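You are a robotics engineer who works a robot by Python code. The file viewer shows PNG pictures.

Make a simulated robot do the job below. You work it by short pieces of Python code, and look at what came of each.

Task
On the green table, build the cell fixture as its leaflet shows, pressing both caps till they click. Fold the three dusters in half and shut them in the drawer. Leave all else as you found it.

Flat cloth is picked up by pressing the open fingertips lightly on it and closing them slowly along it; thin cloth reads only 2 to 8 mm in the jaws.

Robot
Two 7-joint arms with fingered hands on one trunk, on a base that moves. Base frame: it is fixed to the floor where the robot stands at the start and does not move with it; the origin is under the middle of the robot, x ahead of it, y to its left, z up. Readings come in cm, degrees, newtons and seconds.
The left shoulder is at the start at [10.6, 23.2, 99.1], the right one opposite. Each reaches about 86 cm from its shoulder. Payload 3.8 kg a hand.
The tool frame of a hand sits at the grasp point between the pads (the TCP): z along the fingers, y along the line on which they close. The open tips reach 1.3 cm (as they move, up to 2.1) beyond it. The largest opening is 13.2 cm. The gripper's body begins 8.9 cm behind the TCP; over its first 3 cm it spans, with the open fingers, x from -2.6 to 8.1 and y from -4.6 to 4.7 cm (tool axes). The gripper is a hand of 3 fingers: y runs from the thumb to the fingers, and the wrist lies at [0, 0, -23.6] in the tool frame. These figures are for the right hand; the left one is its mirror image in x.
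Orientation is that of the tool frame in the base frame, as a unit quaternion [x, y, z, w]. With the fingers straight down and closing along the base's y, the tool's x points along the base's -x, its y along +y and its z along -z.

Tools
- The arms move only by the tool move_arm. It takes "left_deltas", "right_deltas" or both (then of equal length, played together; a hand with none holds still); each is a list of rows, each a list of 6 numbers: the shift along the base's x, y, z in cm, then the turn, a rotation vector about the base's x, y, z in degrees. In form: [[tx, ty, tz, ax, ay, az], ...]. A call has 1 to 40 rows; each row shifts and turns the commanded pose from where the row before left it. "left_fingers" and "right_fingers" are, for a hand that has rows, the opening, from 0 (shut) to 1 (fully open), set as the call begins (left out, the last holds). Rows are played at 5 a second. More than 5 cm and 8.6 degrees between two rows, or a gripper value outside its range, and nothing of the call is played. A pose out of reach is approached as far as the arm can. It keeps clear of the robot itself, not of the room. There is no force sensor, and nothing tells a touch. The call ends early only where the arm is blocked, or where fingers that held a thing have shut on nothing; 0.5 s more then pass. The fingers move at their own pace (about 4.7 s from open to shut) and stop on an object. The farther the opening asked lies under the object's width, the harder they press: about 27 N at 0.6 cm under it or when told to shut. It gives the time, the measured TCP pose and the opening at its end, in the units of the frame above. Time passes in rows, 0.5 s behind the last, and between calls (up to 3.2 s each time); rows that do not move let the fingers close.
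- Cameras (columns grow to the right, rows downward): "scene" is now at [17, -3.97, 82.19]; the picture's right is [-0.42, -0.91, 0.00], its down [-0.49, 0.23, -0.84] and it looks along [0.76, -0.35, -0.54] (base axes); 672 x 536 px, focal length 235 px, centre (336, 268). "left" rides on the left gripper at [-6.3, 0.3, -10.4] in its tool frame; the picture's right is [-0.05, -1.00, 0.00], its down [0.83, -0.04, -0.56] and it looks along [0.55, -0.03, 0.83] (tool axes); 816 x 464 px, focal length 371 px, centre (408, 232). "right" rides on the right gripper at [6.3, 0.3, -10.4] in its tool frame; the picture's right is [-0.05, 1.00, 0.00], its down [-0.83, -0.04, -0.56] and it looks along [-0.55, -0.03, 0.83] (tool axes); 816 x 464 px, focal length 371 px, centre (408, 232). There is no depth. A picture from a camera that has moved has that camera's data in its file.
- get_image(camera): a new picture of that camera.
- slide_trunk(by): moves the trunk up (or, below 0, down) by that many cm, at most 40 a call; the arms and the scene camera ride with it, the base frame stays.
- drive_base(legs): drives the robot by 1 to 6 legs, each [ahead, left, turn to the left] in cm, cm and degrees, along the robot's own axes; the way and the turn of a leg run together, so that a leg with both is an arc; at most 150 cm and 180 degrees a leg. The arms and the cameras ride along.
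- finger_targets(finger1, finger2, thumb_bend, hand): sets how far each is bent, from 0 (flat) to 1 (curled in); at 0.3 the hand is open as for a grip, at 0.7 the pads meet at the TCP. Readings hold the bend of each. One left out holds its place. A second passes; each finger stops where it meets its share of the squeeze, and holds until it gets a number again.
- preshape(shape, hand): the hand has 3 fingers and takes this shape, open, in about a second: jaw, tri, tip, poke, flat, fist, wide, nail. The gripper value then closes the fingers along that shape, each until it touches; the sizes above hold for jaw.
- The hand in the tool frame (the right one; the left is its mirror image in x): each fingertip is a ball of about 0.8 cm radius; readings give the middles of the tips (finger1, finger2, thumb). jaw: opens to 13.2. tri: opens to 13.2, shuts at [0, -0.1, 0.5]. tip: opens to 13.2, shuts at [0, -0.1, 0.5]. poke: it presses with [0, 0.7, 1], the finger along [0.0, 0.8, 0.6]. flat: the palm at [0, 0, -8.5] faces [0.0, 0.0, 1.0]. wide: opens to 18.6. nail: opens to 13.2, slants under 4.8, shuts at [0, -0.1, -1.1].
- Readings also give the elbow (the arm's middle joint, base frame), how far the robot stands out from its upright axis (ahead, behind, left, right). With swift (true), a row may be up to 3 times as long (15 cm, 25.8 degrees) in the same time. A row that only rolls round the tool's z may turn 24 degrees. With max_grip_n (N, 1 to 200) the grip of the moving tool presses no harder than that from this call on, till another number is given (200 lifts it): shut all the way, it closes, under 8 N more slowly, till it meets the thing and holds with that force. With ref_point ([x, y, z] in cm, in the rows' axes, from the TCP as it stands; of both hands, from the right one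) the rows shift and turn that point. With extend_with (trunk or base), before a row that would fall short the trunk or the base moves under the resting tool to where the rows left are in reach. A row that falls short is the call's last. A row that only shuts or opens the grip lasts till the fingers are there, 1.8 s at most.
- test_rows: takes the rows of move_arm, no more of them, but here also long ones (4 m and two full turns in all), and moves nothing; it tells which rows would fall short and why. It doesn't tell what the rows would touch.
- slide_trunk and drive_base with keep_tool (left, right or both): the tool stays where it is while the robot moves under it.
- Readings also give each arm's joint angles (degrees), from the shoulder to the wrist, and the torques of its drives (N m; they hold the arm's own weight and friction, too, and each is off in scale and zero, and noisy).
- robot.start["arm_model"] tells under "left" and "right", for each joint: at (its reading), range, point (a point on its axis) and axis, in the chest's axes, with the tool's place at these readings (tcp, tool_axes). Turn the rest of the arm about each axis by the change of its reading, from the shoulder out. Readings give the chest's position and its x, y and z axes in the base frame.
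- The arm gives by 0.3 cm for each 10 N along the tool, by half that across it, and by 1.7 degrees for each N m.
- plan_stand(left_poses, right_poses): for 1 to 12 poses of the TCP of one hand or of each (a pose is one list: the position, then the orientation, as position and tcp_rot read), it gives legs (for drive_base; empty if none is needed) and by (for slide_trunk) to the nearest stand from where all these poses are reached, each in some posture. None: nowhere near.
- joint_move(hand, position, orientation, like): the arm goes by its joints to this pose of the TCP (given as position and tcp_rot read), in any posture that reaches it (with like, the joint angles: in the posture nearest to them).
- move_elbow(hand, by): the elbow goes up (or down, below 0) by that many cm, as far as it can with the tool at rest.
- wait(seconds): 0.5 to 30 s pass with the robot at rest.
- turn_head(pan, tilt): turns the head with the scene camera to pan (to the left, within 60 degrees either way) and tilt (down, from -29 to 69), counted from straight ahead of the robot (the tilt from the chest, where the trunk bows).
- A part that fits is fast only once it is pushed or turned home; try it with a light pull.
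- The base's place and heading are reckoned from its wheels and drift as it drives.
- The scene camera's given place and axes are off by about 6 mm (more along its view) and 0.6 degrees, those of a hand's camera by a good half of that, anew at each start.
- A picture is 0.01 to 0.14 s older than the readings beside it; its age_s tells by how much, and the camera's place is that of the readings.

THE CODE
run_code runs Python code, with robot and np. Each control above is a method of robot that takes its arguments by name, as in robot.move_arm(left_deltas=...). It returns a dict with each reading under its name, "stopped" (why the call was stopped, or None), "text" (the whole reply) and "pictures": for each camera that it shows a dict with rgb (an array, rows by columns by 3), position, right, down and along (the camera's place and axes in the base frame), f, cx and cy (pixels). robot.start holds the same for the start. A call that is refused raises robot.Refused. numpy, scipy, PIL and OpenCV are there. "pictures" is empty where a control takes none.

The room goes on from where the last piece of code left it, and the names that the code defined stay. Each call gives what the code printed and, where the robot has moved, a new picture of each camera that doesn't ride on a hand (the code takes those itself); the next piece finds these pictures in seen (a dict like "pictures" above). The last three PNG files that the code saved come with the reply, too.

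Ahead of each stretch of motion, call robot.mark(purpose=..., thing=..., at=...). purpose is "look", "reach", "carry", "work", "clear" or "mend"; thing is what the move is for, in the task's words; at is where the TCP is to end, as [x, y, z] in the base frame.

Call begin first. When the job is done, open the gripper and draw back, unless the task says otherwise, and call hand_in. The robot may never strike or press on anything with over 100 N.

Request:
begin()

```text
The code runs in /workdir/runs/start0.
time_s: 0.0
left_position: [43.72, 2.02, 91.32]
left_tcp_rot: [0.002, 1.0, -0.001, -0.001]
left_grip_width: 13.18
left_shape: jaw
left_bend: [0.3, 0.3, 0.3]
left_fingertips: [[-1.18, 7.48, 0.52], [1.15, 7.39, 0.52], [-0.03, -7.44, 0.45]]
left_joint angles: [138.1, 50.2, -71.3, 105.0, -68.3, 97.5, -2.3]
left_joint torques: [10.08, 1.87, 4.93, -2.32, 0.09, 0.09, -0.04]
left_elbow: [40.0, 31.28, 109.99]
right_position: [33.98, -28.01, 90.4]
right_tcp_rot: [0.003, 1.0, -0.003, -0.003]
right_grip_width: 13.18
right_shape: jaw
right_bend: [0.3, 0.3, 0.3]
right_fingertips: [[1.22, 7.38, 0.45], [-1.19, 7.37, 0.47], [0.06, -7.51, 0.46]]
right_joint angles: [99.6, 102.8, -31.4, 135.6, 122.3, -102.7, -23.1]
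right_joint torques: [6.48, 5.06, 4.59, -2.34, 0.02, 0.0, -0.04]
right_elbow: [20.31, -53.32, 106.21]
trunk travel left (down, up): [-27.8, 20.4]
robot x, y, heading: [0.1, 0.14, 0.2]
stands out: [53.0, 29.0, 37.0, 60.0]
chest position: [5.87, 0.01, 98.13]
chest axes: [[0.831, 0.0, -0.5562], [0.0, 1.0, 0.0], [0.5562, 0.0, 0.831]]
head pan, tilt: [-25.0, 33.0]
at 0 s; pictures: scene
```

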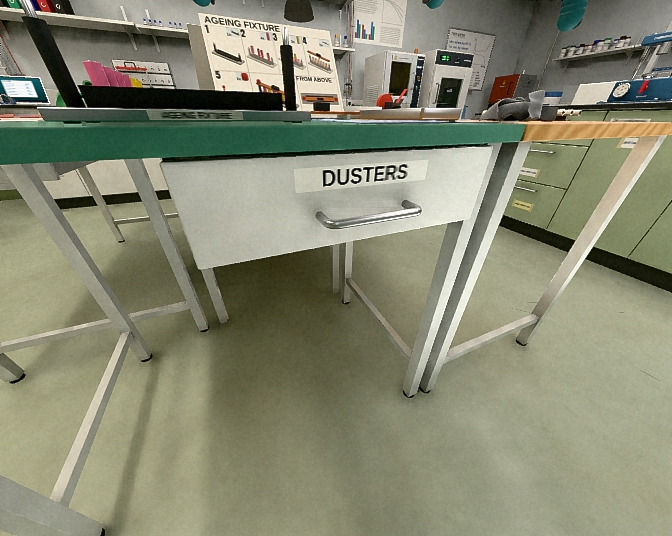

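```python
from PIL import Image
import json
print({k:v for k,v in robot.start.items() if k not in ('pictures','text')})
def save(p,name,scale=1):
    im=Image.fromarray(p['rgb'])
    if scale!=1: im=im.resize((int(im.width*scale),int(im.height*scale)),Image.LANCZOS)
    im.save(name)
def grab(cam,scale=1,name=None):
    r=robot.get_image(camera=cam)
    p=r['pictures'][cam]
    save(p,name or cam+'.png',scale)
    return p
pl=grab('left',1.5);pr=grab('right',1.5);ps=grab('scene',2)
for p in (pl,pr,ps): print({k:v for k,v in p.items() if k!='rgb'})
```

```text
{'stopped': None, 'time_s': 0.0, 'left_position': [43.72, 2.02, 91.32], 'left_tcp_rot': [0.002, 1.0, -0.001, -0.001], 'left_grip_width': 13.18, 'left_shape': 'jaw', 'left_bend': [0.3, 0.3, 0.3], 'left_fingertips': [[-1.18, 7.48, 0.52], [1.15, 7.39, 0.52], [-0.03, -7.44, 0.45]], 'left_joint angles': [138.1, 50.2, -71.3, 105.0, -68.3, 97.5, -2.3], 'left_joint torques': [10.08, 1.87, 4.93, -2.32, 0.09, 0.09, -0.04], 'left_elbow': [40.0, 31.28, 109.99], 'right_position': [33.98, -28.01, 90.4], 'right_tcp_rot': [0.003, 1.0, -0.003, -0.003], 'right_grip_width': 13.18, 'right_shape': 'jaw', 'right_bend': [0.3, 0.3, 0.3], 'right_fingertips': [[1.22, 7.38, 0.45], [-1.19, 7.37, 0.47], [0.06, -7.51, 0.46]], 'right_joint angles': [99.6, 102.8, -31.4, 135.6, 122.3, -102.7, -23.1], 'right_joint torques': [6.48, 5.06, 4.59, -2.34, 0.02, 0.0, -0.04], 'right_elbow': [20.31, -53.32, 106.21], 'trunk travel left (down, up)': [-27.8, 20.4], 'robot x, y, heading': [0.1, 0.14, 0.2], 'stands out': [53.0, 29.0, 37.0, 60.0], 'chest position': [5.87, 0.01, 98.13], 'chest axes': [[0.831, 0.0, -0.5562], [0.0, 1.0, 0.0], [0.5562, 0.0, 0.831]], 'head pan, tilt': [-25.0, 33.0], 'arm_model': {'left': {'at': [138.11, 50.19, -71.29, 104.97, -68.3, 97.46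, -2.26], 'range': [[-66.0, 170.0], [-23.0, 147.0], [-147.0, 147.0], [2.0, 144.0], [-164.0, 164.0], [-115.0, 115.0], [-172.0, 172.0]], 'point': [[2.0, 17.39, 0.0], [3.36, 23.24, 3.4], [8.78, 26.49, 10.73], [21.73, 31.3, 28.81], [23.0, 22.11, 32.47], [22.14, 2.06, 35.1], [25.19, 2.05, 30.52]], 'axis': [[0.0, -0.9553, -0.2955], [-0.7445, -0.1973, 0.6379], [-0.56, -0.3358, -0.7574], [0.8218, -0.1086, -0.5594], [0.0426, 0.9907, -0.1297], [0.8318, 0.0367, 0.5538], [-0.5542, 0.0018, 0.8324]], 'slides': [False, False, False, False, False, False, False], 'tcp': [35.24, 2.02, 15.42], 'tool_axes': [[-0.8324, 0.0028, -0.5542], [0.0033, 1.0, 0.0001], [0.5542, -0.0018, -0.8324]]}, 'right': {'at': [99.56, 102.8, -31.42, 135.63, 122.33, -102.65, -23.08], 'range': [[-66.0, 170.0], [-23.0, 147.0], [-147.0, 147.0], [2.0, 144.0], [-164.0, 164.0], [-115.0, 115.0], [-172.0, 172.0]], 'point': [[2.0, -17.39, 0.0], [4.01, -23.59, 2.27], [4.74, -32.77, 5.24], [7.54, -53.25, 14.75], [10.44, -46.02, 20.97], [14.59, -27.87, 28.91], [17.63, -27.9, 24.32]], 'axis': [[0.0, -0.9553, 0.2955], [0.1661, -0.2914, -0.9421], [0.0754, -0.9488, 0.3068], [-0.9257, 0.0478, 0.3753], [0.2053, 0.8967, 0.3923], [0.7636, -0.3975, 0.5088], [0.5523, -0.0061, -0.8336]], 'slides': [False, False, False, False, False, False, False], 'tcp': [27.65, -28.01, 9.21], 'tool_axes': [[-0.8336, 0.006, -0.5524], [0.0083, 1.0, -0.0018], [0.5523, -0.0061, -0.8336]]}}}
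{'position': array([ 49.94,   2.41, 101.62]), 'right': array([ 4.980e-02, -9.988e-01,  7.000e-04]), 'down': array([-0.8287, -0.0409,  0.5583]), 'along': array([-0.5575, -0.0284, -0.8296]), 'f': 370.7, 'cx': 408.0, 'cy': 232.0, 'age_s': 0.096}
{'position': array([ 27.8 , -27.55, 100.8 ]), 'right': array([ 0.057 ,  0.9984, -0.0056]), 'down': array([ 0.8336, -0.0445,  0.5506]), 'along': array([ 0.5495, -0.0361, -0.8348]), 'f': 370.7, 'cx': 408.0, 'cy': 232.0, 'age_s': 0.072}
{'position': array([17.  , -3.97, 82.19]), 'right': array([-0.4219, -0.9067,  0.    ]), 'down': array([-0.4938,  0.2298, -0.8386]), 'along': array([ 0.7604, -0.3538, -0.5447]), 'f': 235.2, 'cx': 336.0, 'cy': 268.0, 'age_s': 0.064}
at 0 s; pictures: left.png, right.png, scene.png
```

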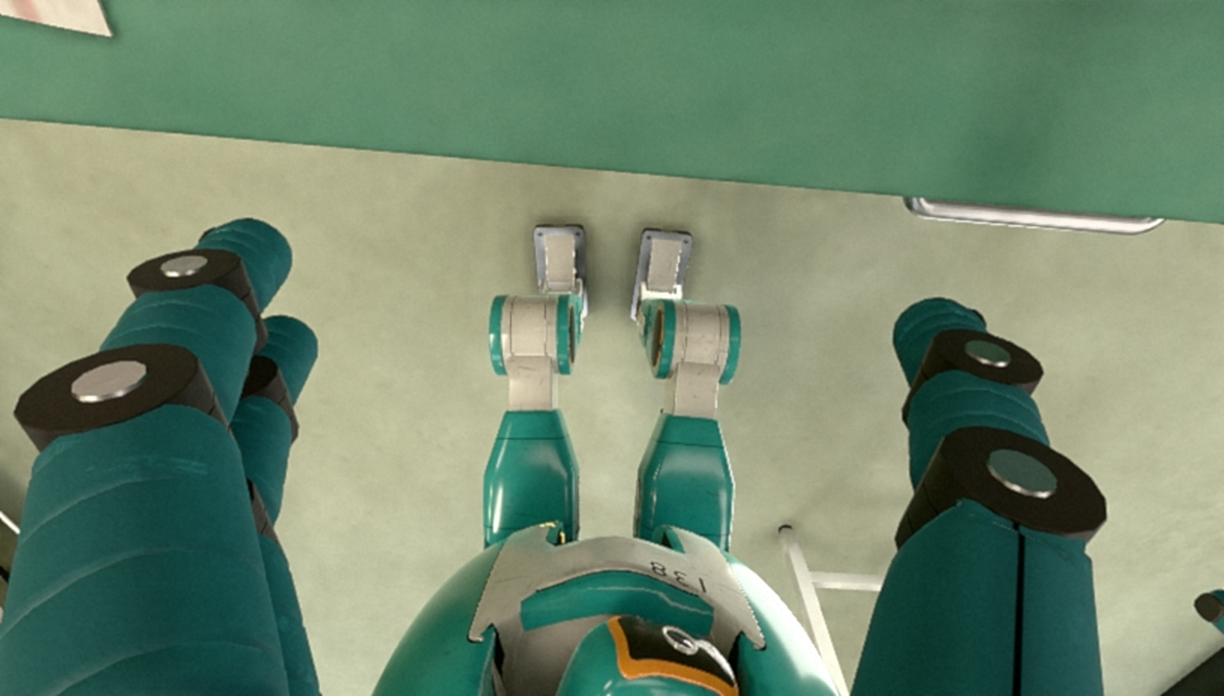

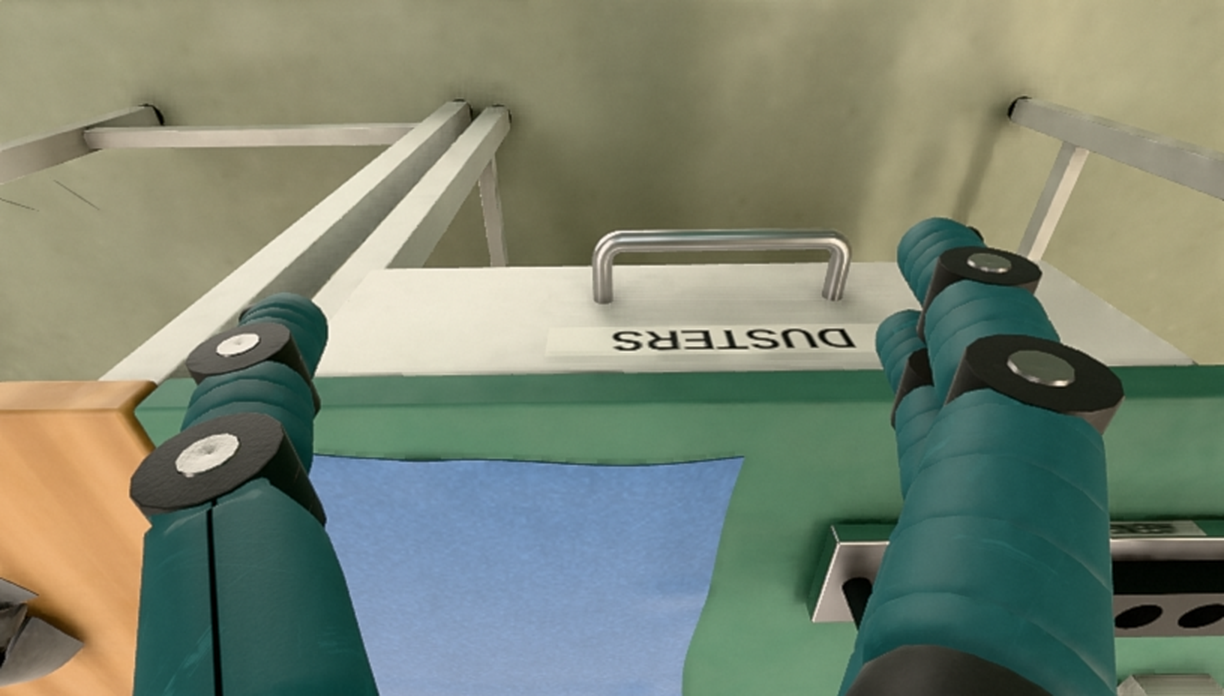

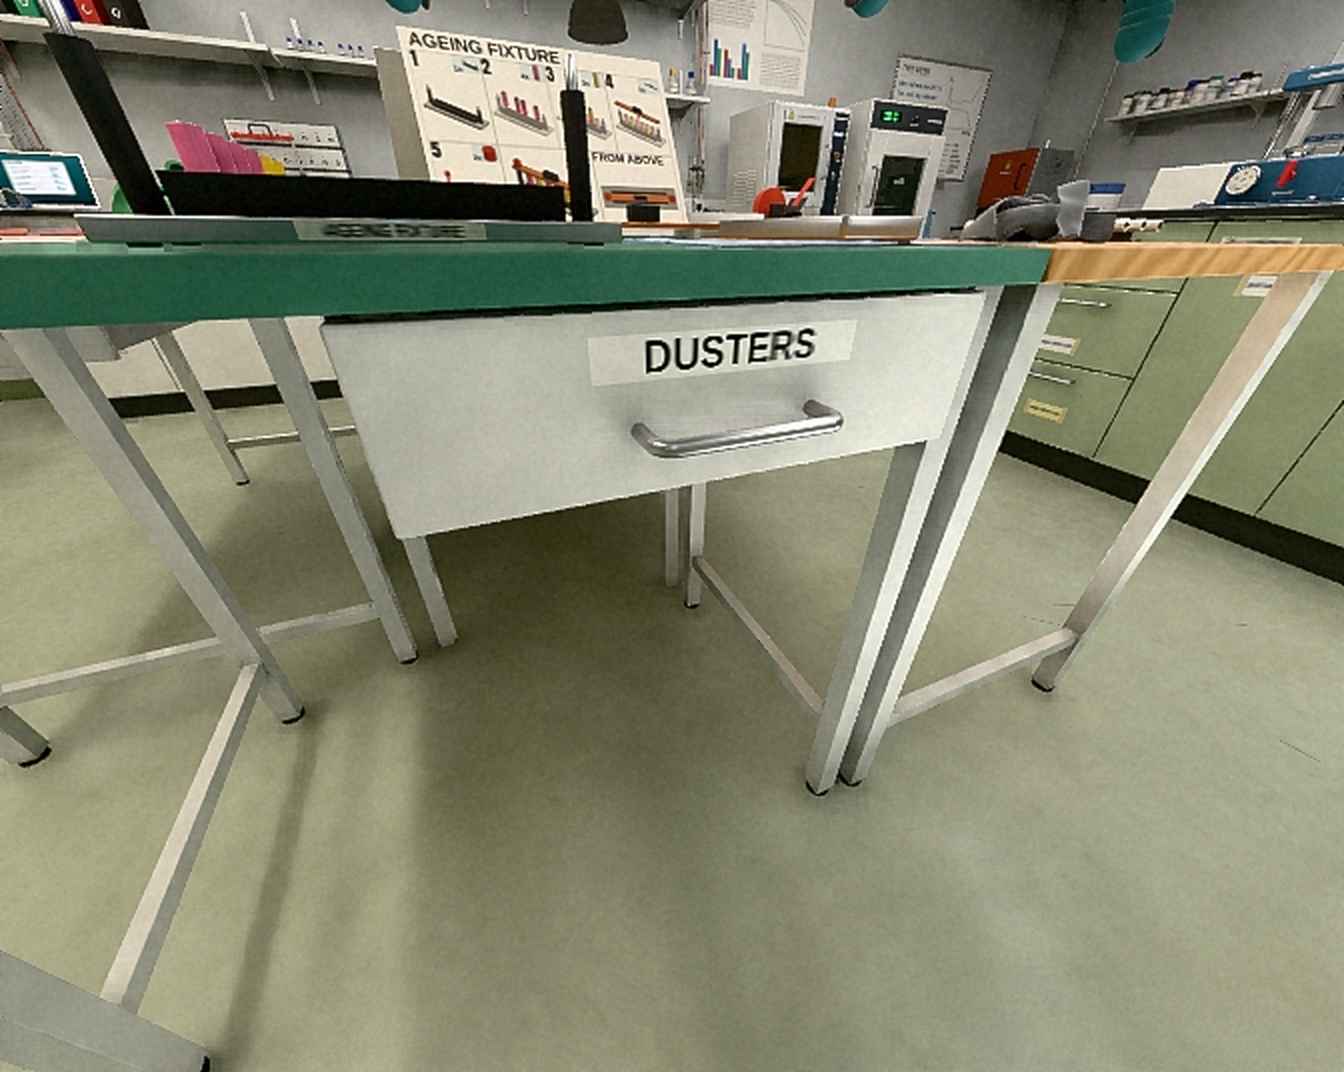

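```python
robot.mark(purpose="look", thing="green table", at=[34,-28,110])
r=robot.slide_trunk(by=20)
print(r['text'])
r=robot.turn_head(pan=0,tilt=25)
print(r['text'])
ps=grab('scene',2)
print({k:v for k,v in ps.items() if k!='rgb'})
```

```text
time_s: 3.1
left_position: [43.93, 2.03, 111.09]
left_tcp_rot: [0.002, 1.0, -0.003, -0.003]
left_grip_width: 13.18
left_shape: jaw
left_bend: [0.3, 0.3, 0.3]
left_fingertips: [[-1.18, 7.48, 0.52], [1.15, 7.39, 0.52], [-0.03, -7.44, 0.45]]
left_joint angles: [106.7, 38.6, -65.1, 88.4, -76.2, 101.5, -15.1]
left_joint torques: [11.15, 3.35, 5.46, -1.12, 0.23, 0.1, 0.05]
left_elbow: [33.69, 29.4, 128.1]
right_position: [34.13, -28.05, 110.18]
right_tcp_rot: [0.003, 1.0, -0.005, -0.004]
right_grip_width: 13.18
right_shape: jaw
right_bend: [0.3, 0.3, 0.3]
right_fingertips: [[1.22, 7.38, 0.45], [-1.19, 7.37, 0.47], [0.06, -7.51, 0.46]]
right_joint angles: [72.6, 79.8, -31.8, 122.4, 109.3, -111.5, -25.7]
right_joint torques: [10.92, 6.7, 5.74, -0.75, 0.1, -0.08, 0.01]
right_elbow: [19.6, -51.29, 122.4]
trunk travel left (down, up): [-47.8, 0.4]
robot x, y, heading: [0.12, 0.14, 0.2]
stands out: [53.0, 28.0, 36.0, 58.0]
chest position: [-1.25, 0.02, 118.02]
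chest axes: [[0.9897, 0.0001, -0.1433], [-0.0001, 1.0, 0.0], [0.1433, 0.0, 0.9897]]
head pan, tilt: [-25.0, 33.0]
time_s: 4.4
left_position: [43.78, 2.03, 111.26]
left_tcp_rot: [0.001, 1.0, -0.003, -0.002]
left_grip_width: 13.18
left_shape: jaw
left_bend: [0.3, 0.3, 0.3]
left_fingertips: [[-1.18, 7.48, 0.52], [1.15, 7.39, 0.52], [-0.03, -7.44, 0.45]]
left_joint angles: [106.8, 38.7, -65.1, 88.5, -76.1, 101.5, -14.9]
left_joint torques: [11.33, 3.26, 5.04, -1.28, 0.1, 0.08, -0.01]
left_elbow: [33.58, 29.39, 128.09]
right_position: [33.99, -28.03, 110.34]
right_tcp_rot: [0.003, 1.0, -0.004, -0.003]
right_grip_width: 13.18
right_shape: jaw
right_bend: [0.3, 0.3, 0.3]
right_fingertips: [[1.22, 7.38, 0.45], [-1.19, 7.37, 0.47], [0.06, -7.51, 0.46]]
right_joint angles: [72.7, 79.9, -31.7, 122.5, 109.3, -111.5, -25.6]
right_joint torques: [11.0, 6.68, 5.59, -1.0, 0.03, 0.0, -0.02]
right_elbow: [19.6, -51.29, 122.4]
trunk travel left (down, up): [-47.8, 0.4]
robot x, y, heading: [0.1, 0.14, 0.2]
stands out: [53.0, 28.0, 36.0, 58.0]
chest position: [-1.39, -0.01, 118.04]
chest axes: [[0.9899, 0.0, -0.1421], [0.0, 1.0, 0.0], [0.1421, 0.0, 0.9899]]
head pan, tilt: [0.0, 25.0]
{'position': array([ 20.61,   0.  , 106.8 ]), 'right': array([-3.e-04, -1.e+00,  0.e+00]), 'down': array([-4.226e-01,  1.000e-04, -9.063e-01]), 'along': array([ 9.063e-01, -3.000e-04, -4.226e-01]), 'f': 235.2, 'cx': 336.0, 'cy': 268.0, 'age_s': 0.07}
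at 4 s; pictures: scene, scene.png
```

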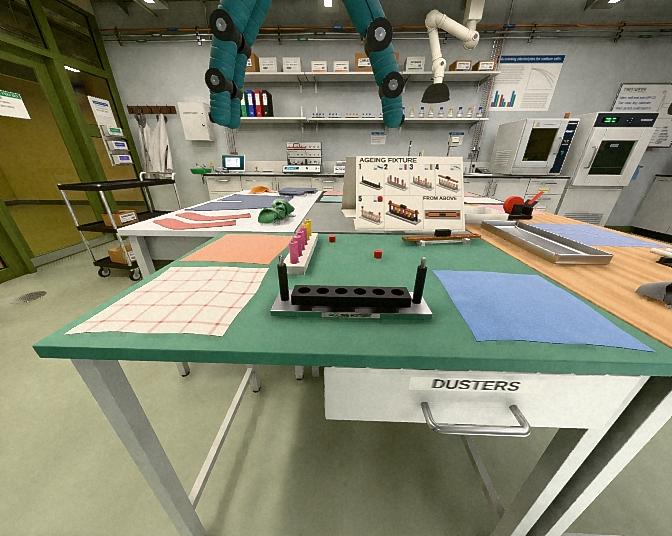

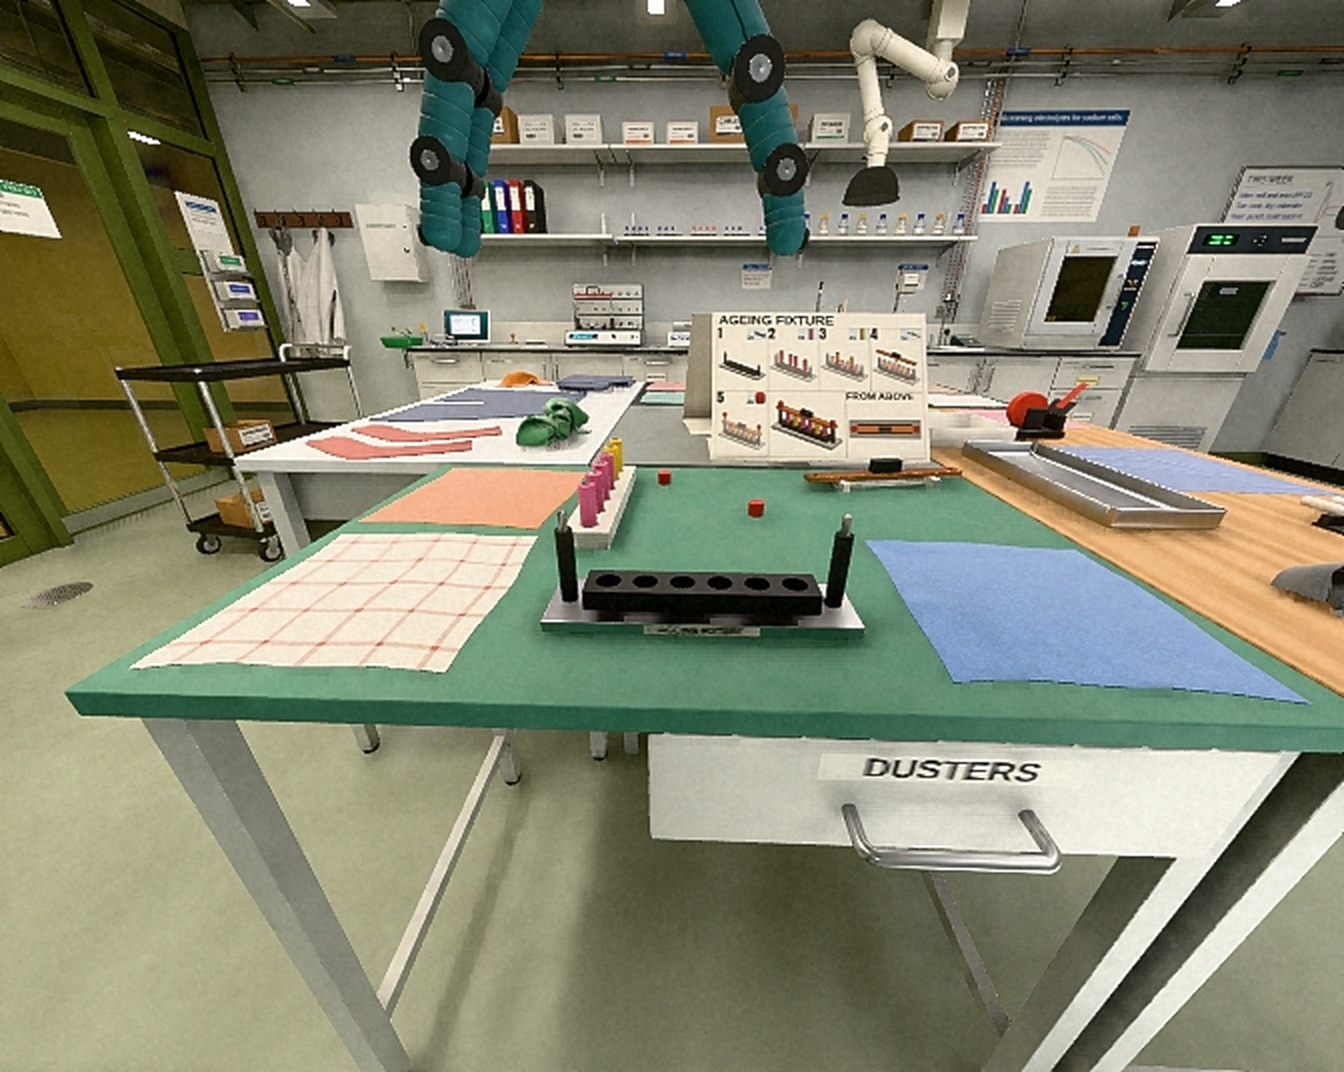

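```python
def crop(p,box,name,s=6):
    im=Image.fromarray(p['rgb']).crop(box)
    im=im.resize((int(im.width*s),int(im.height*s)),Image.BICUBIC); im.save(name)
crop(ps,(340,145,490,255),'c1.png',9)
ps1=ps
pl=grab('left',1.5);pr=grab('right',1.5)
```

```text
at 4 s; pictures: c1.png, left.png, right.png
```

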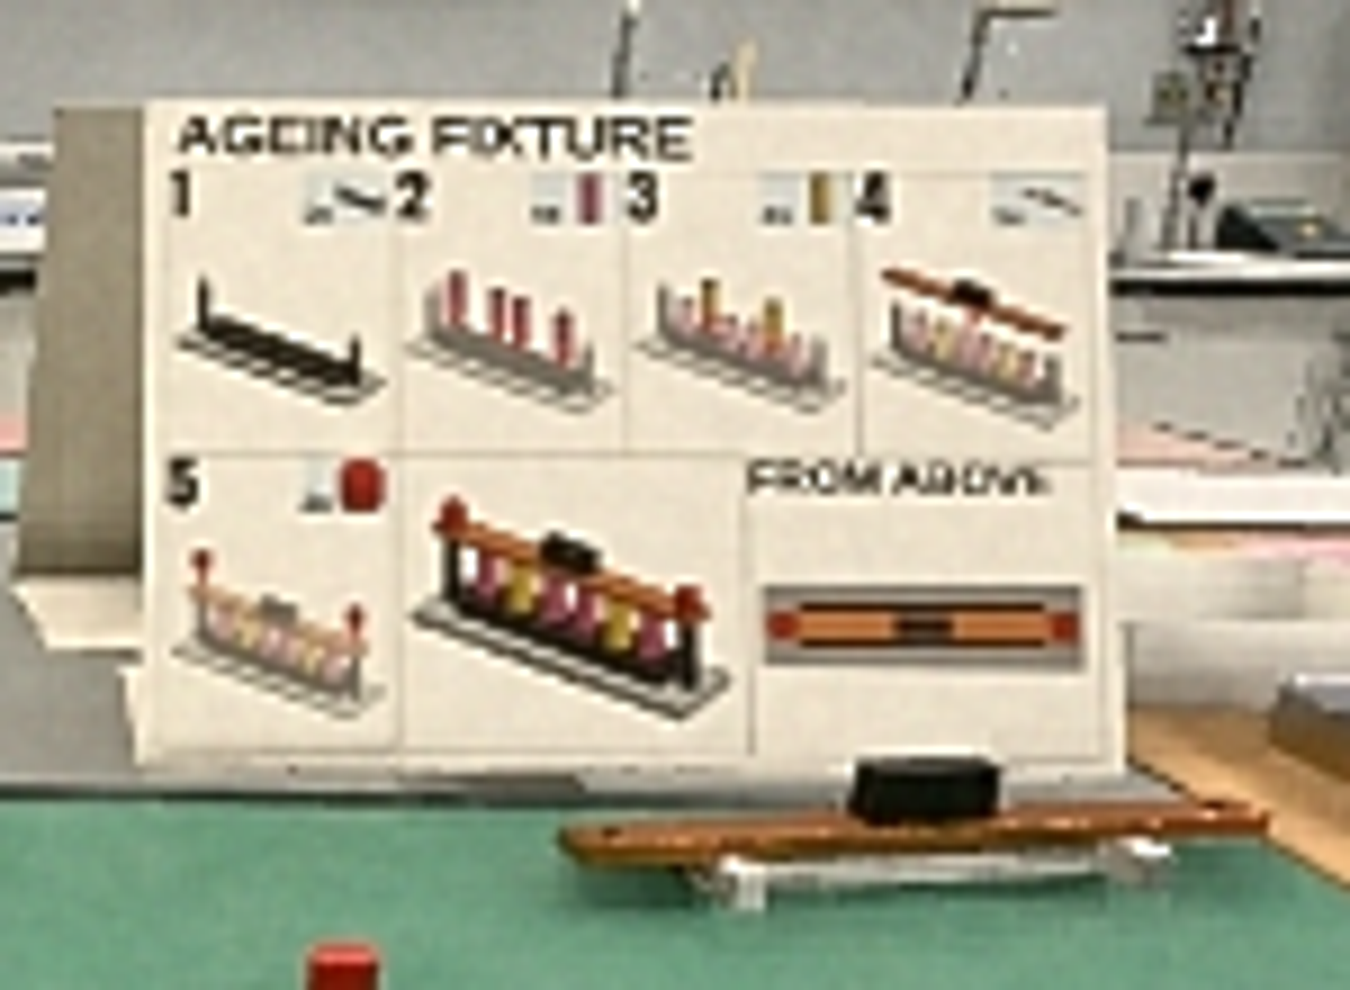

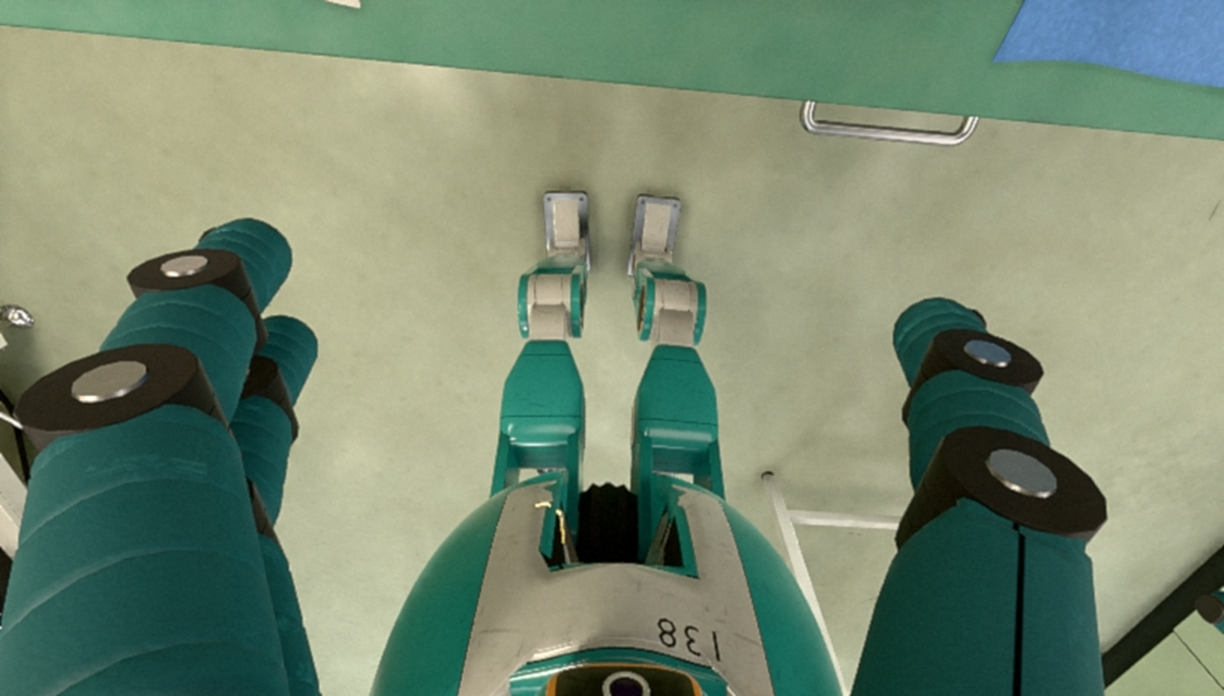

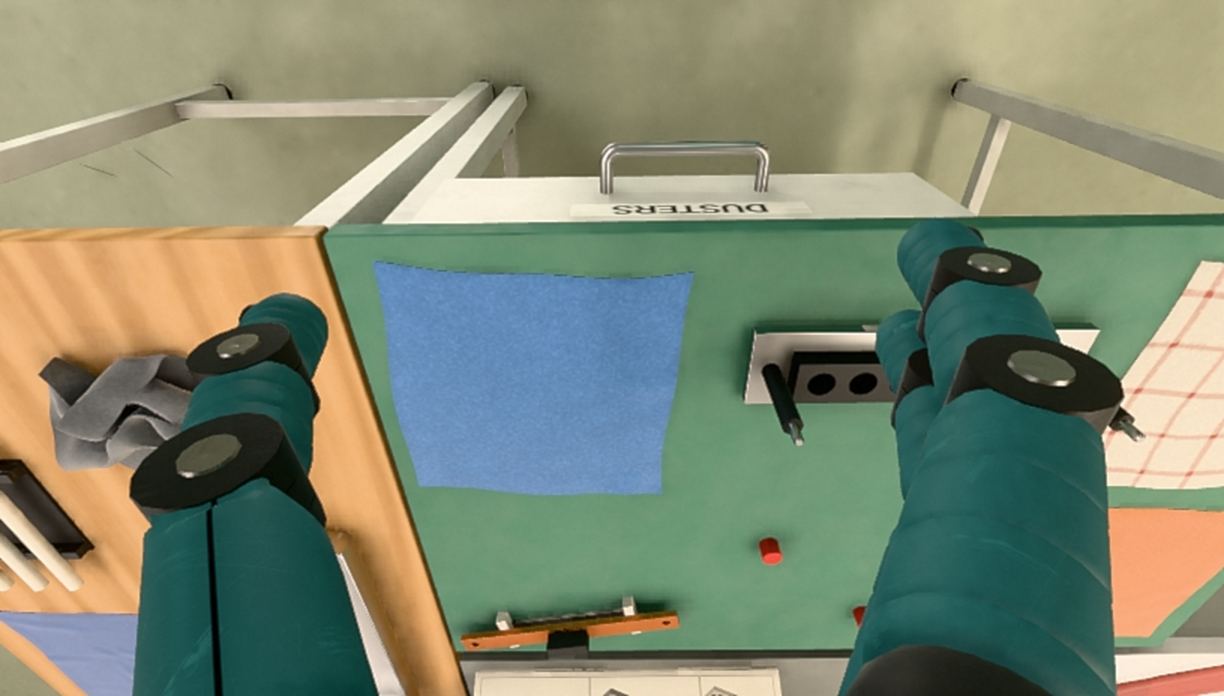

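```python
pr1=pr; pl1=pl; ps0=robot.start['pictures']['scene']
crop(ps1,(260,205,450,330),'c1.png',7)
crop(pr1,(280,160,620,464),'c2.png',4)
def ray(p,u,v):
    d=np.array(p['along'])+np.array(p['right'])*(u-p['cx'])/p['f']+np.array(p['down'])*(v-p['cy'])/p['f']
    return np.array(p['position'],float), d/np.linalg.norm(d)
def onz(p,u,v,z):
    o,d=ray(p,u,v); return o+d*(z-o[2])/d[2]
def tri(*obs):
    A=np.zeros((3,3));b=np.zeros(3)
    for p,u,v in obs:
        o,d=ray(p,u,v);M=np.eye(3)-np.outer(d,d);A+=M;b+=M@o
    x=np.linalg.solve(A,b)
    res=[np.linalg.norm(np.cross(x-ray(*ob)[0],ray(*ob)[1])) for ob in obs]
    return x.round(2),np.round(res,2)
def proj(p,X):
    d=np.array(X,float)-p['position']
    z=d@p['along']
    return np.array([p['cx']+p['f']*(d@p['right'])/z,p['cy']+p['f']*(d@p['down'])/z])
# blue duster corners
print(tri((ps1,954/2,682/2),(pr1,694/1.5,272/1.5)))
print(tri((ps1,1311/2,703/2),(pr1,374/1.5,262/1.5)))
print(tri((ps1,865/2,541/2),(pr1,661/1.5,493/1.5)))
print(tri((ps1,1078/2,550/2),(pr1,418/1.5,486/1.5)))
print('cap',tri((ps1,756/2,508/2),(pr1,770/1.5,551/1.5)))
print('pin',tri((ps1,848/2,515/2),(pr1,799/1.5,442/1.5)))
```

```text
(array([ 48.02, -22.11,  80.96]), array([0.84, 0.84]))
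(array([ 45.9 , -47.25,  80.94]), array([0.89, 0.89]))
(array([ 73.73, -24.86,  80.56]), array([0.85, 0.85]))
(array([ 71.76, -50.5 ,  80.31]), array([0.89, 0.89]))
cap (array([ 83.14, -12.57,  81.23]), array([0.91, 0.91]))
pin (array([ 57.06, -15.35,  91.03]), array([0.8, 0.8]))
at 4 s; pictures: c1.png, c2.png
```

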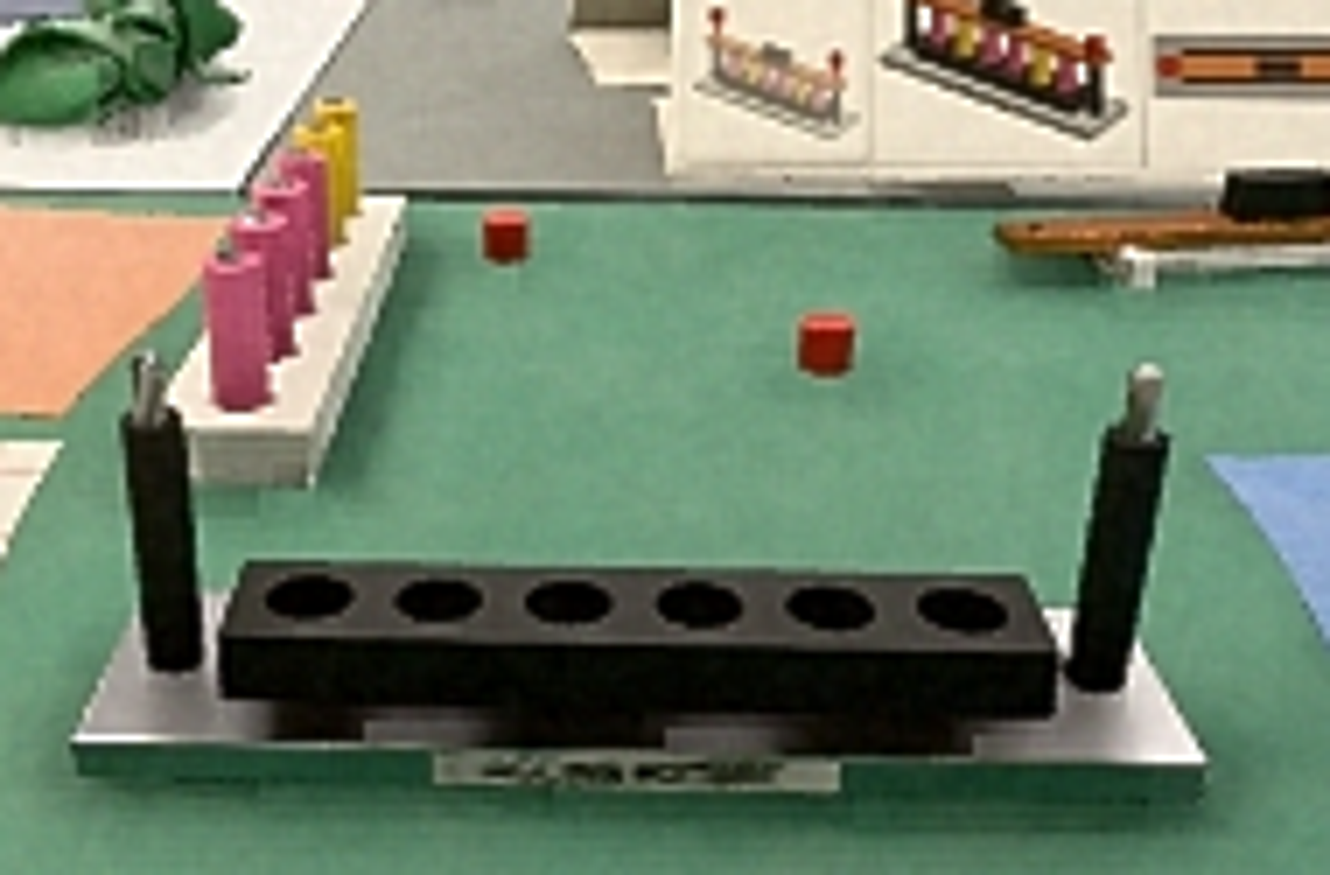

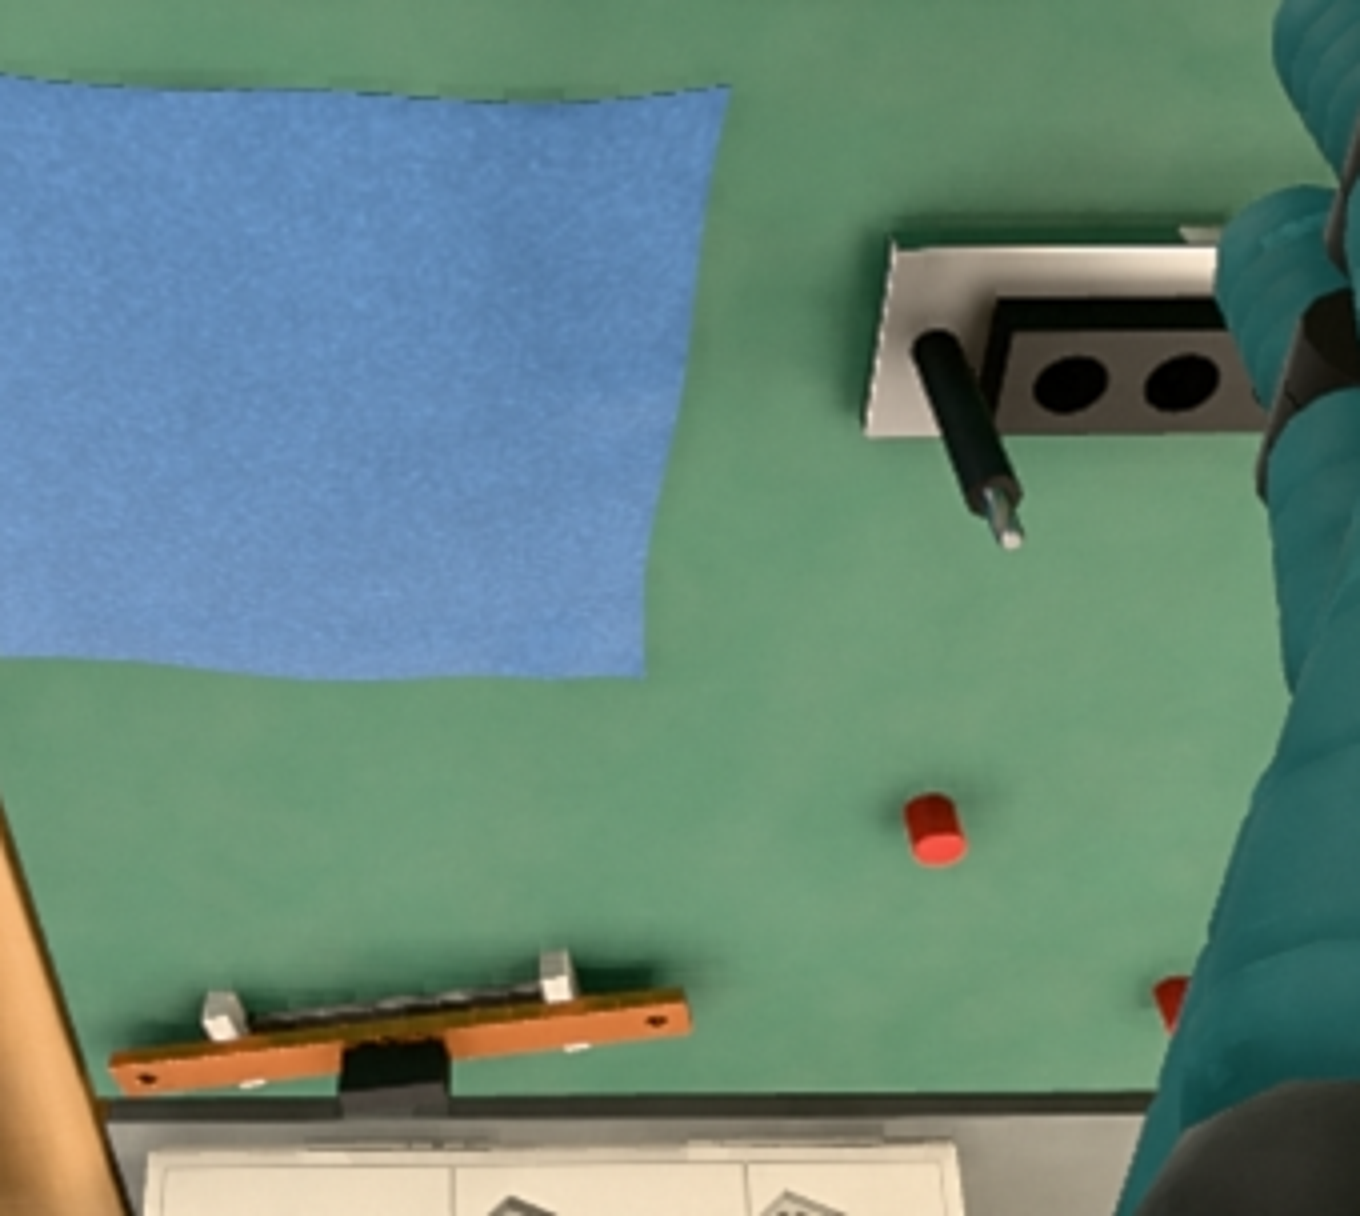

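```python
from scipy.spatial.transform import Rotation as Rot
np.set_printoptions(precision=2,suppress=True,linewidth=150)
Z=80
for n,(u,v) in dict(tFL=(66,692),tFR=(1344,728),tBL=(440,467),tBR=(965,478),chk1=(130,668),chk2=(445,672),chk3=(538,536),chk4=(338,533),or1=(358,521),or2=(537,528),or3=(590,472),or4=(452,469),
   b1=(954,682),b2=(1311,703),b3=(1078,550),b4=(865,541),cap1=(756,515),cap2=(664,484),rackN=(608,548),rackF=(635,475),stL=(846,492),stR=(935,486)).items():
    print(n,onz(ps1,u/2,v/2,Z))
c=lambda u,v:(260+u/7,205+v/7)
for n,(u,v) in dict(h1=(310,597),h2=(438,600),h3=(568,603),h4=(699,606),h5=(830,609),h6=(961,611)).items():
    print(n,onz(ps1,*c(u,v),83.5))
for n,(u,v) in dict(c1=(232,255),c2=(258,217),c3=(281,183),c4=(301,155),c5=(319,130),c6=(335,104)).items():
    print(n,onz(ps1,*c(u,v),86.8))
print('handle',tri((ps1,878/2,860/2),(pr1,760/1.5,150/1.5)),tri((ps1,1050/2,864/2),(pr1,612/1.5,150/1.5)))
print('handle0',tri((ps1,878/2,860/2),(ps0,660/2,449/2)),tri((ps1,1050/2,864/2),(ps0,836/2,424/2)))
print('pinR',tri((ps1,848/2,515/2),(ps0,572/2,56/2)))
print('plate',tri((ps1,541/2,622/2),(ps0,75/2,213/2)),tri((ps1,865/2,628/2),(ps0,621/2,224/2)))
print('drawer BL',tri((ps1,650/2,838/2),(ps0,399/2,540/2)))
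down=[0,1,0,0]
for P in ([100,12,86],[97,-35,85],[85,12,86]):
    try: print(P,robot.plan_stand(left_poses=[P+down])['text'] if P[1]>0 else robot.plan_stand(right_poses=[P+down])['text'])
    except Exception as e: print(e)
```

```text
tFL [49.02 47.73 80.  ]
tFR [ 45.41 -48.32  80.  ]
tBL [110.21  45.6   80.  ]
tBR [103.22 -53.73  80.  ]
chk1 [51.81 45.61 80.  ]
chk2 [51.31 18.88 80.  ]
chk3 [78.09 18.05 80.  ]
chk4 [79.07 45.63 80.  ]
or1 [83.23 45.42 80.  ]
or2 [80.74 18.87 80.  ]
or3 [106.92  15.58  80.  ]
or4 [108.87  42.67  80.  ]
b1 [ 50.12 -22.84  80.  ]
b2 [ 47.82 -48.92  80.  ]
b3 [ 73.87 -51.47  80.  ]
b4 [ 76.52 -25.46  80.  ]
cap1 [ 85.49 -12.54  80.  ]
cap2 [99.83  1.39 80.  ]
rackN [74.46  8.16 80.  ]
rackF [105.04   6.88  80.  ]
stL [ 95.63 -29.37  80.  ]
stR [ 98.73 -45.95  80.  ]
h1 [60.31  6.17 83.5 ]
h2 [60.14  2.59 83.5 ]
h3 [59.98 -1.01 83.5 ]
h4 [59.82 -4.62 83.5 ]
h5 [59.65 -8.2  83.5 ]
h6 [ 59.55 -11.77  83.5 ]
c1 [80.2  11.36 86.8 ]
c2 [85.02 11.1  86.8 ]
c3 [89.94 10.84 86.8 ]
c4 [94.51 10.56 86.8 ]
c5 [99.06 10.27 86.8 ]
c6 [104.36  10.07  86.8 ]
handle (array([ 41.43, -15.44,  70.32]), array([0.59, 0.59])) (array([ 41.12, -28.36,  69.88]), array([0.89, 0.89]))
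handle0 (array([ 41.63, -14.79,  71.07]), array([0.16, 0.16])) (array([ 41.38, -27.76,  70.71]), array([0.28, 0.28]))
pinR (array([ 57.77, -15.47,  91.46]), array([0.4, 0.4]))
plate (array([54.47, 11.02, 82.88]), array([0.32, 0.32])) (array([ 53.93, -16.94,  82.51]), array([0.3, 0.3]))
drawer BL (array([46.65,  1.56, 65.77]), array([0.36, 0.36]))
[100, 12, 86] legs: [[37.5, 0.0, 0.0], [0.0, 0.0, -30.0]]
by: 0.0
[97, -35, 85] legs: [[30.0, -7.5, 0.0], [0.0, 0.0, 30.0]]
by: -10.0
[85, 12, 86] legs: [[30.0, 0.0, 0.0]]
by: -10.0
at 4 s; pictures: scene
```

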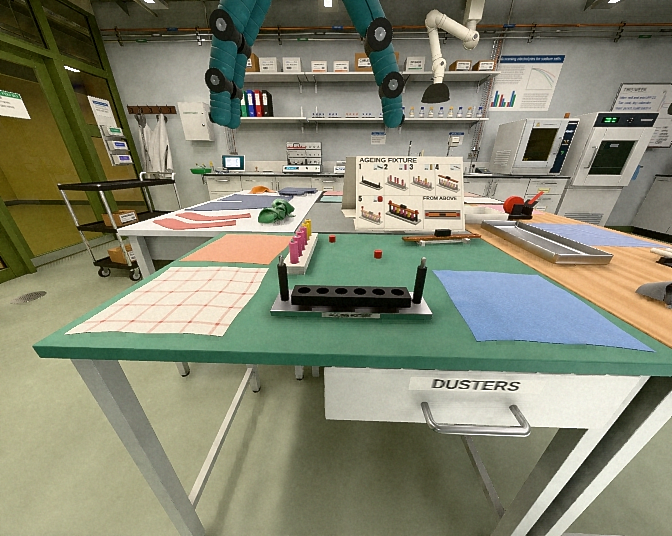

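```python
from PIL import ImageDraw
def gcrop(p,box,name,s=6,step=10,pts=None):
    im=Image.fromarray(p['rgb']).crop(box)
    im=im.resize((int(im.width*s),int(im.height*s)),Image.BICUBIC)
    d=ImageDraw.Draw(im)
    for u in range((box[0]+step-1)//step*step,box[2],step):
        x=(u-box[0])*s; d.line([(x,0),(x,8)],fill=(255,255,0)); d.text((x+2,8),str(u),fill=(255,255,0))
    for v in range((box[1]+step-1)//step*step,box[3],step):
        y=(v-box[1])*s; d.line([(0,y),(8,y)],fill=(255,255,0)); d.text((10,y-4),str(v),fill=(255,255,0))
    if pts is not None:
        for (u,v) in pts:
            x=(u-box[0])*s;y=(v-box[1])*s
            d.line([(x-5,y),(x+5,y)],fill=(0,255,255));d.line([(x,y-5),(x,y+5)],fill=(0,255,255))
    im.save(name)
gcrop(ps0,(10,0,350,130),'c1.png',4)
gcrop(ps1,(270,205,490,290),'c2.png',6)
```

```text
at 4 s; pictures: c1.png, c2.png
```

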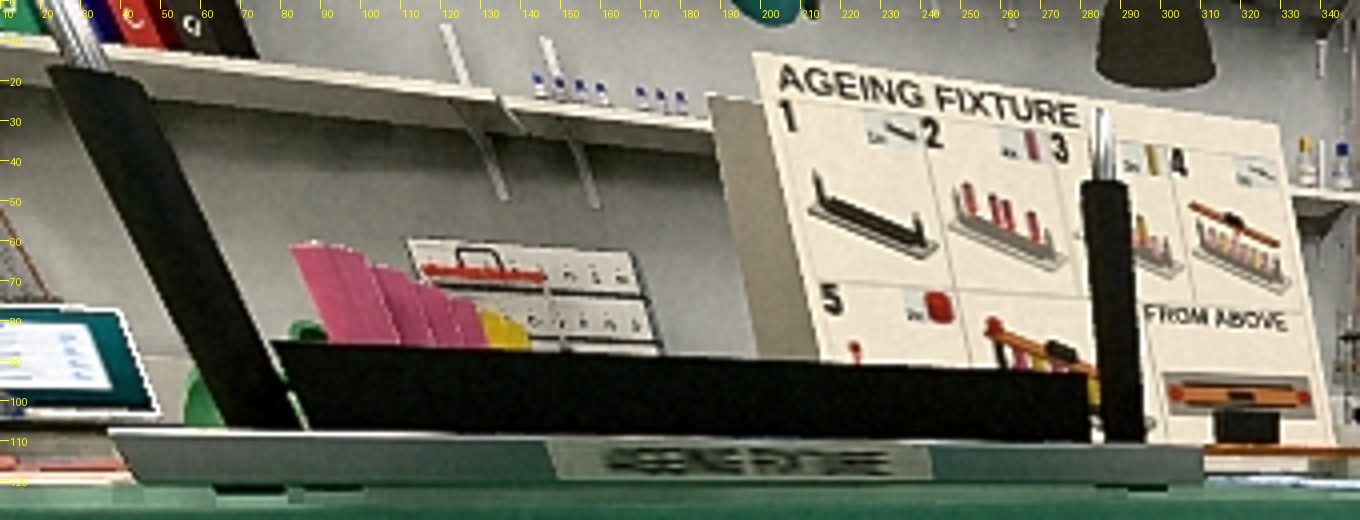

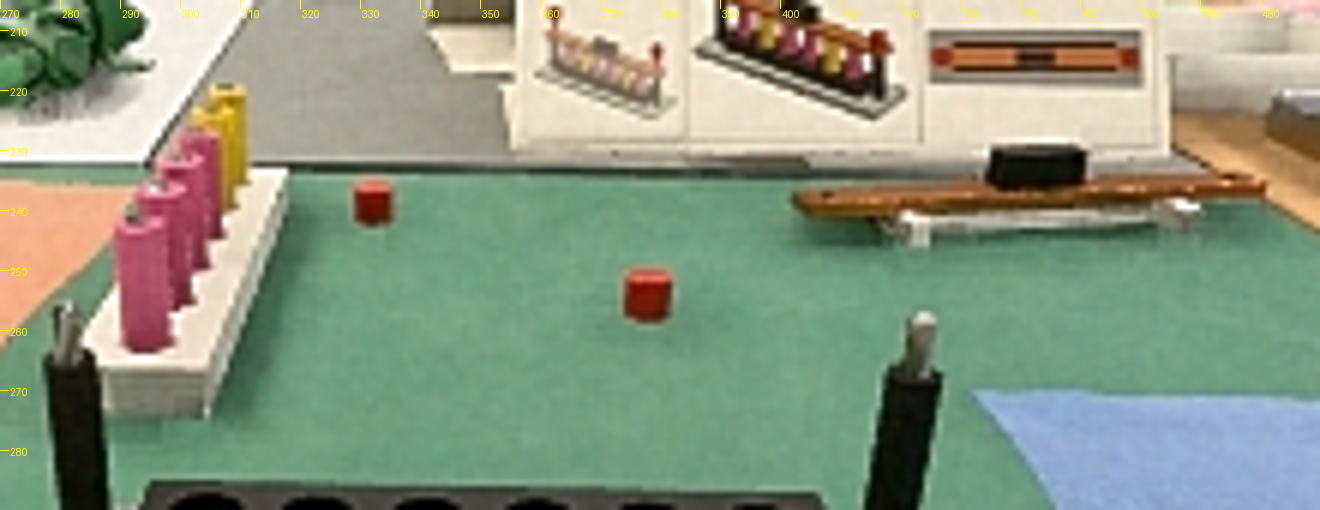

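```python
from scipy.optimize import least_squares
PIC={'s0':dict(ps0,cam='scene',grp='A'),'s1':dict(ps1,cam='scene',grp='A'),'r1':dict(pr1,cam='right',grp='A'),'l1':dict(pl1,cam='left',grp='A')}
def corr(p,e,g=None):
    R=np.array([p['right'],p['down'],p['along']],float).T
    U,_,Vt=np.linalg.svd(R);R=U@Vt
    R2=R@Rot.from_rotvec(np.radians(e[3:6])).as_matrix()
    pos=np.array(p['position'],float)+R@e[:3]
    if g is not None: pos=pos+g
    q=dict(p);q.update(position=pos,right=R2[:,0],down=R2[:,1],along=R2[:,2]);return q
def BA(obs,sig_px=0.6,pic_sig=0.15,extra=None,verbose=True,prior=None):
    names=list(obs);pics=sorted({k for o in obs.values() for k in o})
    cams=['scene','left','right']
    X0=np.array([tri(*[(PIC[k],*uv) for k,uv in obs[n].items()])[0] for n in names])
    S={'scene':np.array([.5,.5,.9,.5,.5,.5]),'left':np.array([.25,.25,.4,.3,.3,.3]),'right':np.array([.25,.25,.4,.3,.3,.3])}
    def unpack(x):
        E={c:x[6*i:6*i+6] for i,c in enumerate(cams)}
        G={k:x[18+3*i:21+3*i] for i,k in enumerate(pics)}
        X=dict(zip(names,x[18+3*len(pics):].reshape(-1,3)))
        return E,G,X
    def f(x):
        E,G,X=unpack(x);r=[]
        C={k:corr(PIC[k],E[PIC[k]['cam']],G[k]) for k in pics}
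        for n in names:
            for k,uv in obs[n].items(): r+=list((proj(C[k],X[n])-uv)/sig_px)
        for c in cams: r+=list(E[c]/S[c])
        for k in pics: r+=list(G[k]/pic_sig)
        if extra: r+=list(extra(X))
        return np.array(r)
    s=least_squares(f,np.r_[np.zeros(18+3*len(pics)),X0.ravel()],loss='soft_l1')
    E,G,X=unpack(s.x)
    if verbose:
        C={k:corr(PIC[k],E[PIC[k]['cam']],G[k]) for k in pics}
        for n in names: print(n,X[n],{k:(proj(C[k],X[n])-uv).round(1).tolist() for k,uv in obs[n].items()})
        print(E);print(G)
    return E,G,X
obs={
'postL':{'s0':(34.2,18.5),'s1':(281.8,264.7)},
'postR':{'s0':(286,45.7),'s1':(422.3,267),'r1':(528.8,283.8)},
'pinR':{'s0':(285.3,27.3),'s1':(423.8,257.7),'r1':(532.5,295)},
'plFL':{'s0':(37,107.5),'s1':(270.3,310.9),'r1':(1099/1.5,329/1.5)},
'plFR':{'s0':(310.7,111.7),'s1':(432.6,313.9),'r1':(504.2,222.5)},
'blFL':{'s0':(78,85),'s1':(291.4,295.6)},
'blFR':{'s0':(282.5,93),'s1':(411,298.1),'r1':(532.5,242.5)},
'cell1':{'s0':(91.3,61.5),'s1':(293,241.8)},
'lTL':{'s0':(198,13),'s1':(356.1,156.1)},
'lTR':{'s0':(329.5,31.5),'s1':(462.9,157)},
'barH':{'s0':(321.5,102.8),'s1':(442.8,229.8),'r1':(378.7,435.7)},
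'cap1':{'s1':(378,250.7),'r1':(515,372)},
'b1':{'s1':(477,341),'r1':(462.7,181.5),'l1':(993/1.5,61/1.5)},
'b2':{'s1':(655.5,351.5),'r1':(249.3,174.7)},
'b3':{'s1':(539,275),'r1':(278.7,324)},
'b4':{'s1':(432.3,270),'r1':(441,329)},
'chk2':{'s1':(222.5,336),'l1':(360/1.5,8/1.5)},
'h6':{'s1':(397.3,292.3),'r1':(547.7,256)},
'h5':{'s1':(378.6,292),'r1':(575.5,255.7)},
'drBL':{'s0':(199.5,270),'s1':(325,419),'r1':(912/1.5,172/1.5)},
}
E,G,X=BA(obs)
```

```text
postL [56.57  8.95 90.41] {'s0': [-0.1, 0.1], 's1': [0.3, -0.0]}
postR [ 55.77 -15.25  90.36] {'s0': [0.3, -0.0], 's1': [-0.2, 0.2], 'r1': [0.1, 0.1]}
pinR [ 55.83 -15.32  92.08] {'s0': [-0.1, 0.0], 's1': [0.2, 0.1], 'r1': [0.0, 0.0]}
plFL [52.98 10.91 83.34] {'s0': [0.1, 0.1], 's1': [0.0, -0.5], 'r1': [0.1, -0.2]}
plFR [ 52.03 -16.83  83.26] {'s0': [-0.0, -0.3], 's1': [-0.5, 0.3], 'r1': [-0.4, -0.0]}
blFL [54.58  7.43 85.33] {'s0': [0.1, -0.1], 's1': [-0.3, 0.1]}
blFR [ 53.83 -13.63  85.26] {'s0': [-0.1, 0.1], 's1': [0.9, 0.4], 'r1': [0.3, 0.3]}
cell1 [72.24  9.65 89.28] {'s0': [-0.0, 0.0], 's1': [0.0, -0.0]}
lTL [123.57  -8.81 107.99] {'s0': [-0.1, 0.0], 's1': [0.2, -0.0]}
lTR [122.38 -51.08 107.84] {'s0': [0.2, -0.0], 's1': [-0.2, -0.0]}
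barH [ 95.25 -36.16  85.85] {'s0': [0.0, 0.0], 's1': [-0.1, -0.2], 'r1': [-0.0, -0.1]}
cap1 [ 81.06 -12.45  83.65] {'s1': [0.1, 0.2], 'r1': [0.1, 0.1]}
b1 [ 46.73 -21.88  82.22] {'s1': [0.1, -0.1], 'r1': [-0.0, -0.1], 'l1': [-0.1, -0.0]}
b2 [ 44.58 -46.56  82.19] {'s1': [0.0, 0.0], 'r1': [0.0, 0.0]}
b3 [ 69.4  -49.29  82.06] {'s1': [-0.1, -0.1], 'r1': [-0.1, -0.1]}
b4 [ 71.74 -24.47  82.19] {'s1': [-0.0, -0.0], 'r1': [-0.0, -0.0]}
chk2 [47.63 17.08 82.37] {'s1': [-0.2, -0.0], 'l1': [0.1, -0.0]}
h6 [ 55.88 -11.57  85.31] {'s1': [-0.1, -0.2], 'r1': [-0.1, -0.1]}
h5 [55.98 -8.18 85.33] {'s1': [-0.2, -0.3], 'r1': [-0.1, -0.2]}
drBL [44.64  1.32 66.8 ] {'s0': [-0.1, 0.1], 's1': [0.4, 0.2], 'r1': [0.1, 0.2]}
{'scene': array([ 0.19,  0.14, -1.51, -0.1 ,  0.33, -0.12]), 'left': array([ 0.05, -0.19,  0.29,  0.09,  0.01,  0.01]), 'right': array([ 0.09,  0.09, -0.95, -0.13,  0.73,  0.09])}
{'l1': array([ 0.03, -0.02, -0.06]), 'r1': array([-0.  ,  0.03,  0.06]), 's0': array([-0., -0.,  0.]), 's1': array([-0.02, -0.01, -0.  ])}
at 4 s; pictures: none, as the robot has not moved
```

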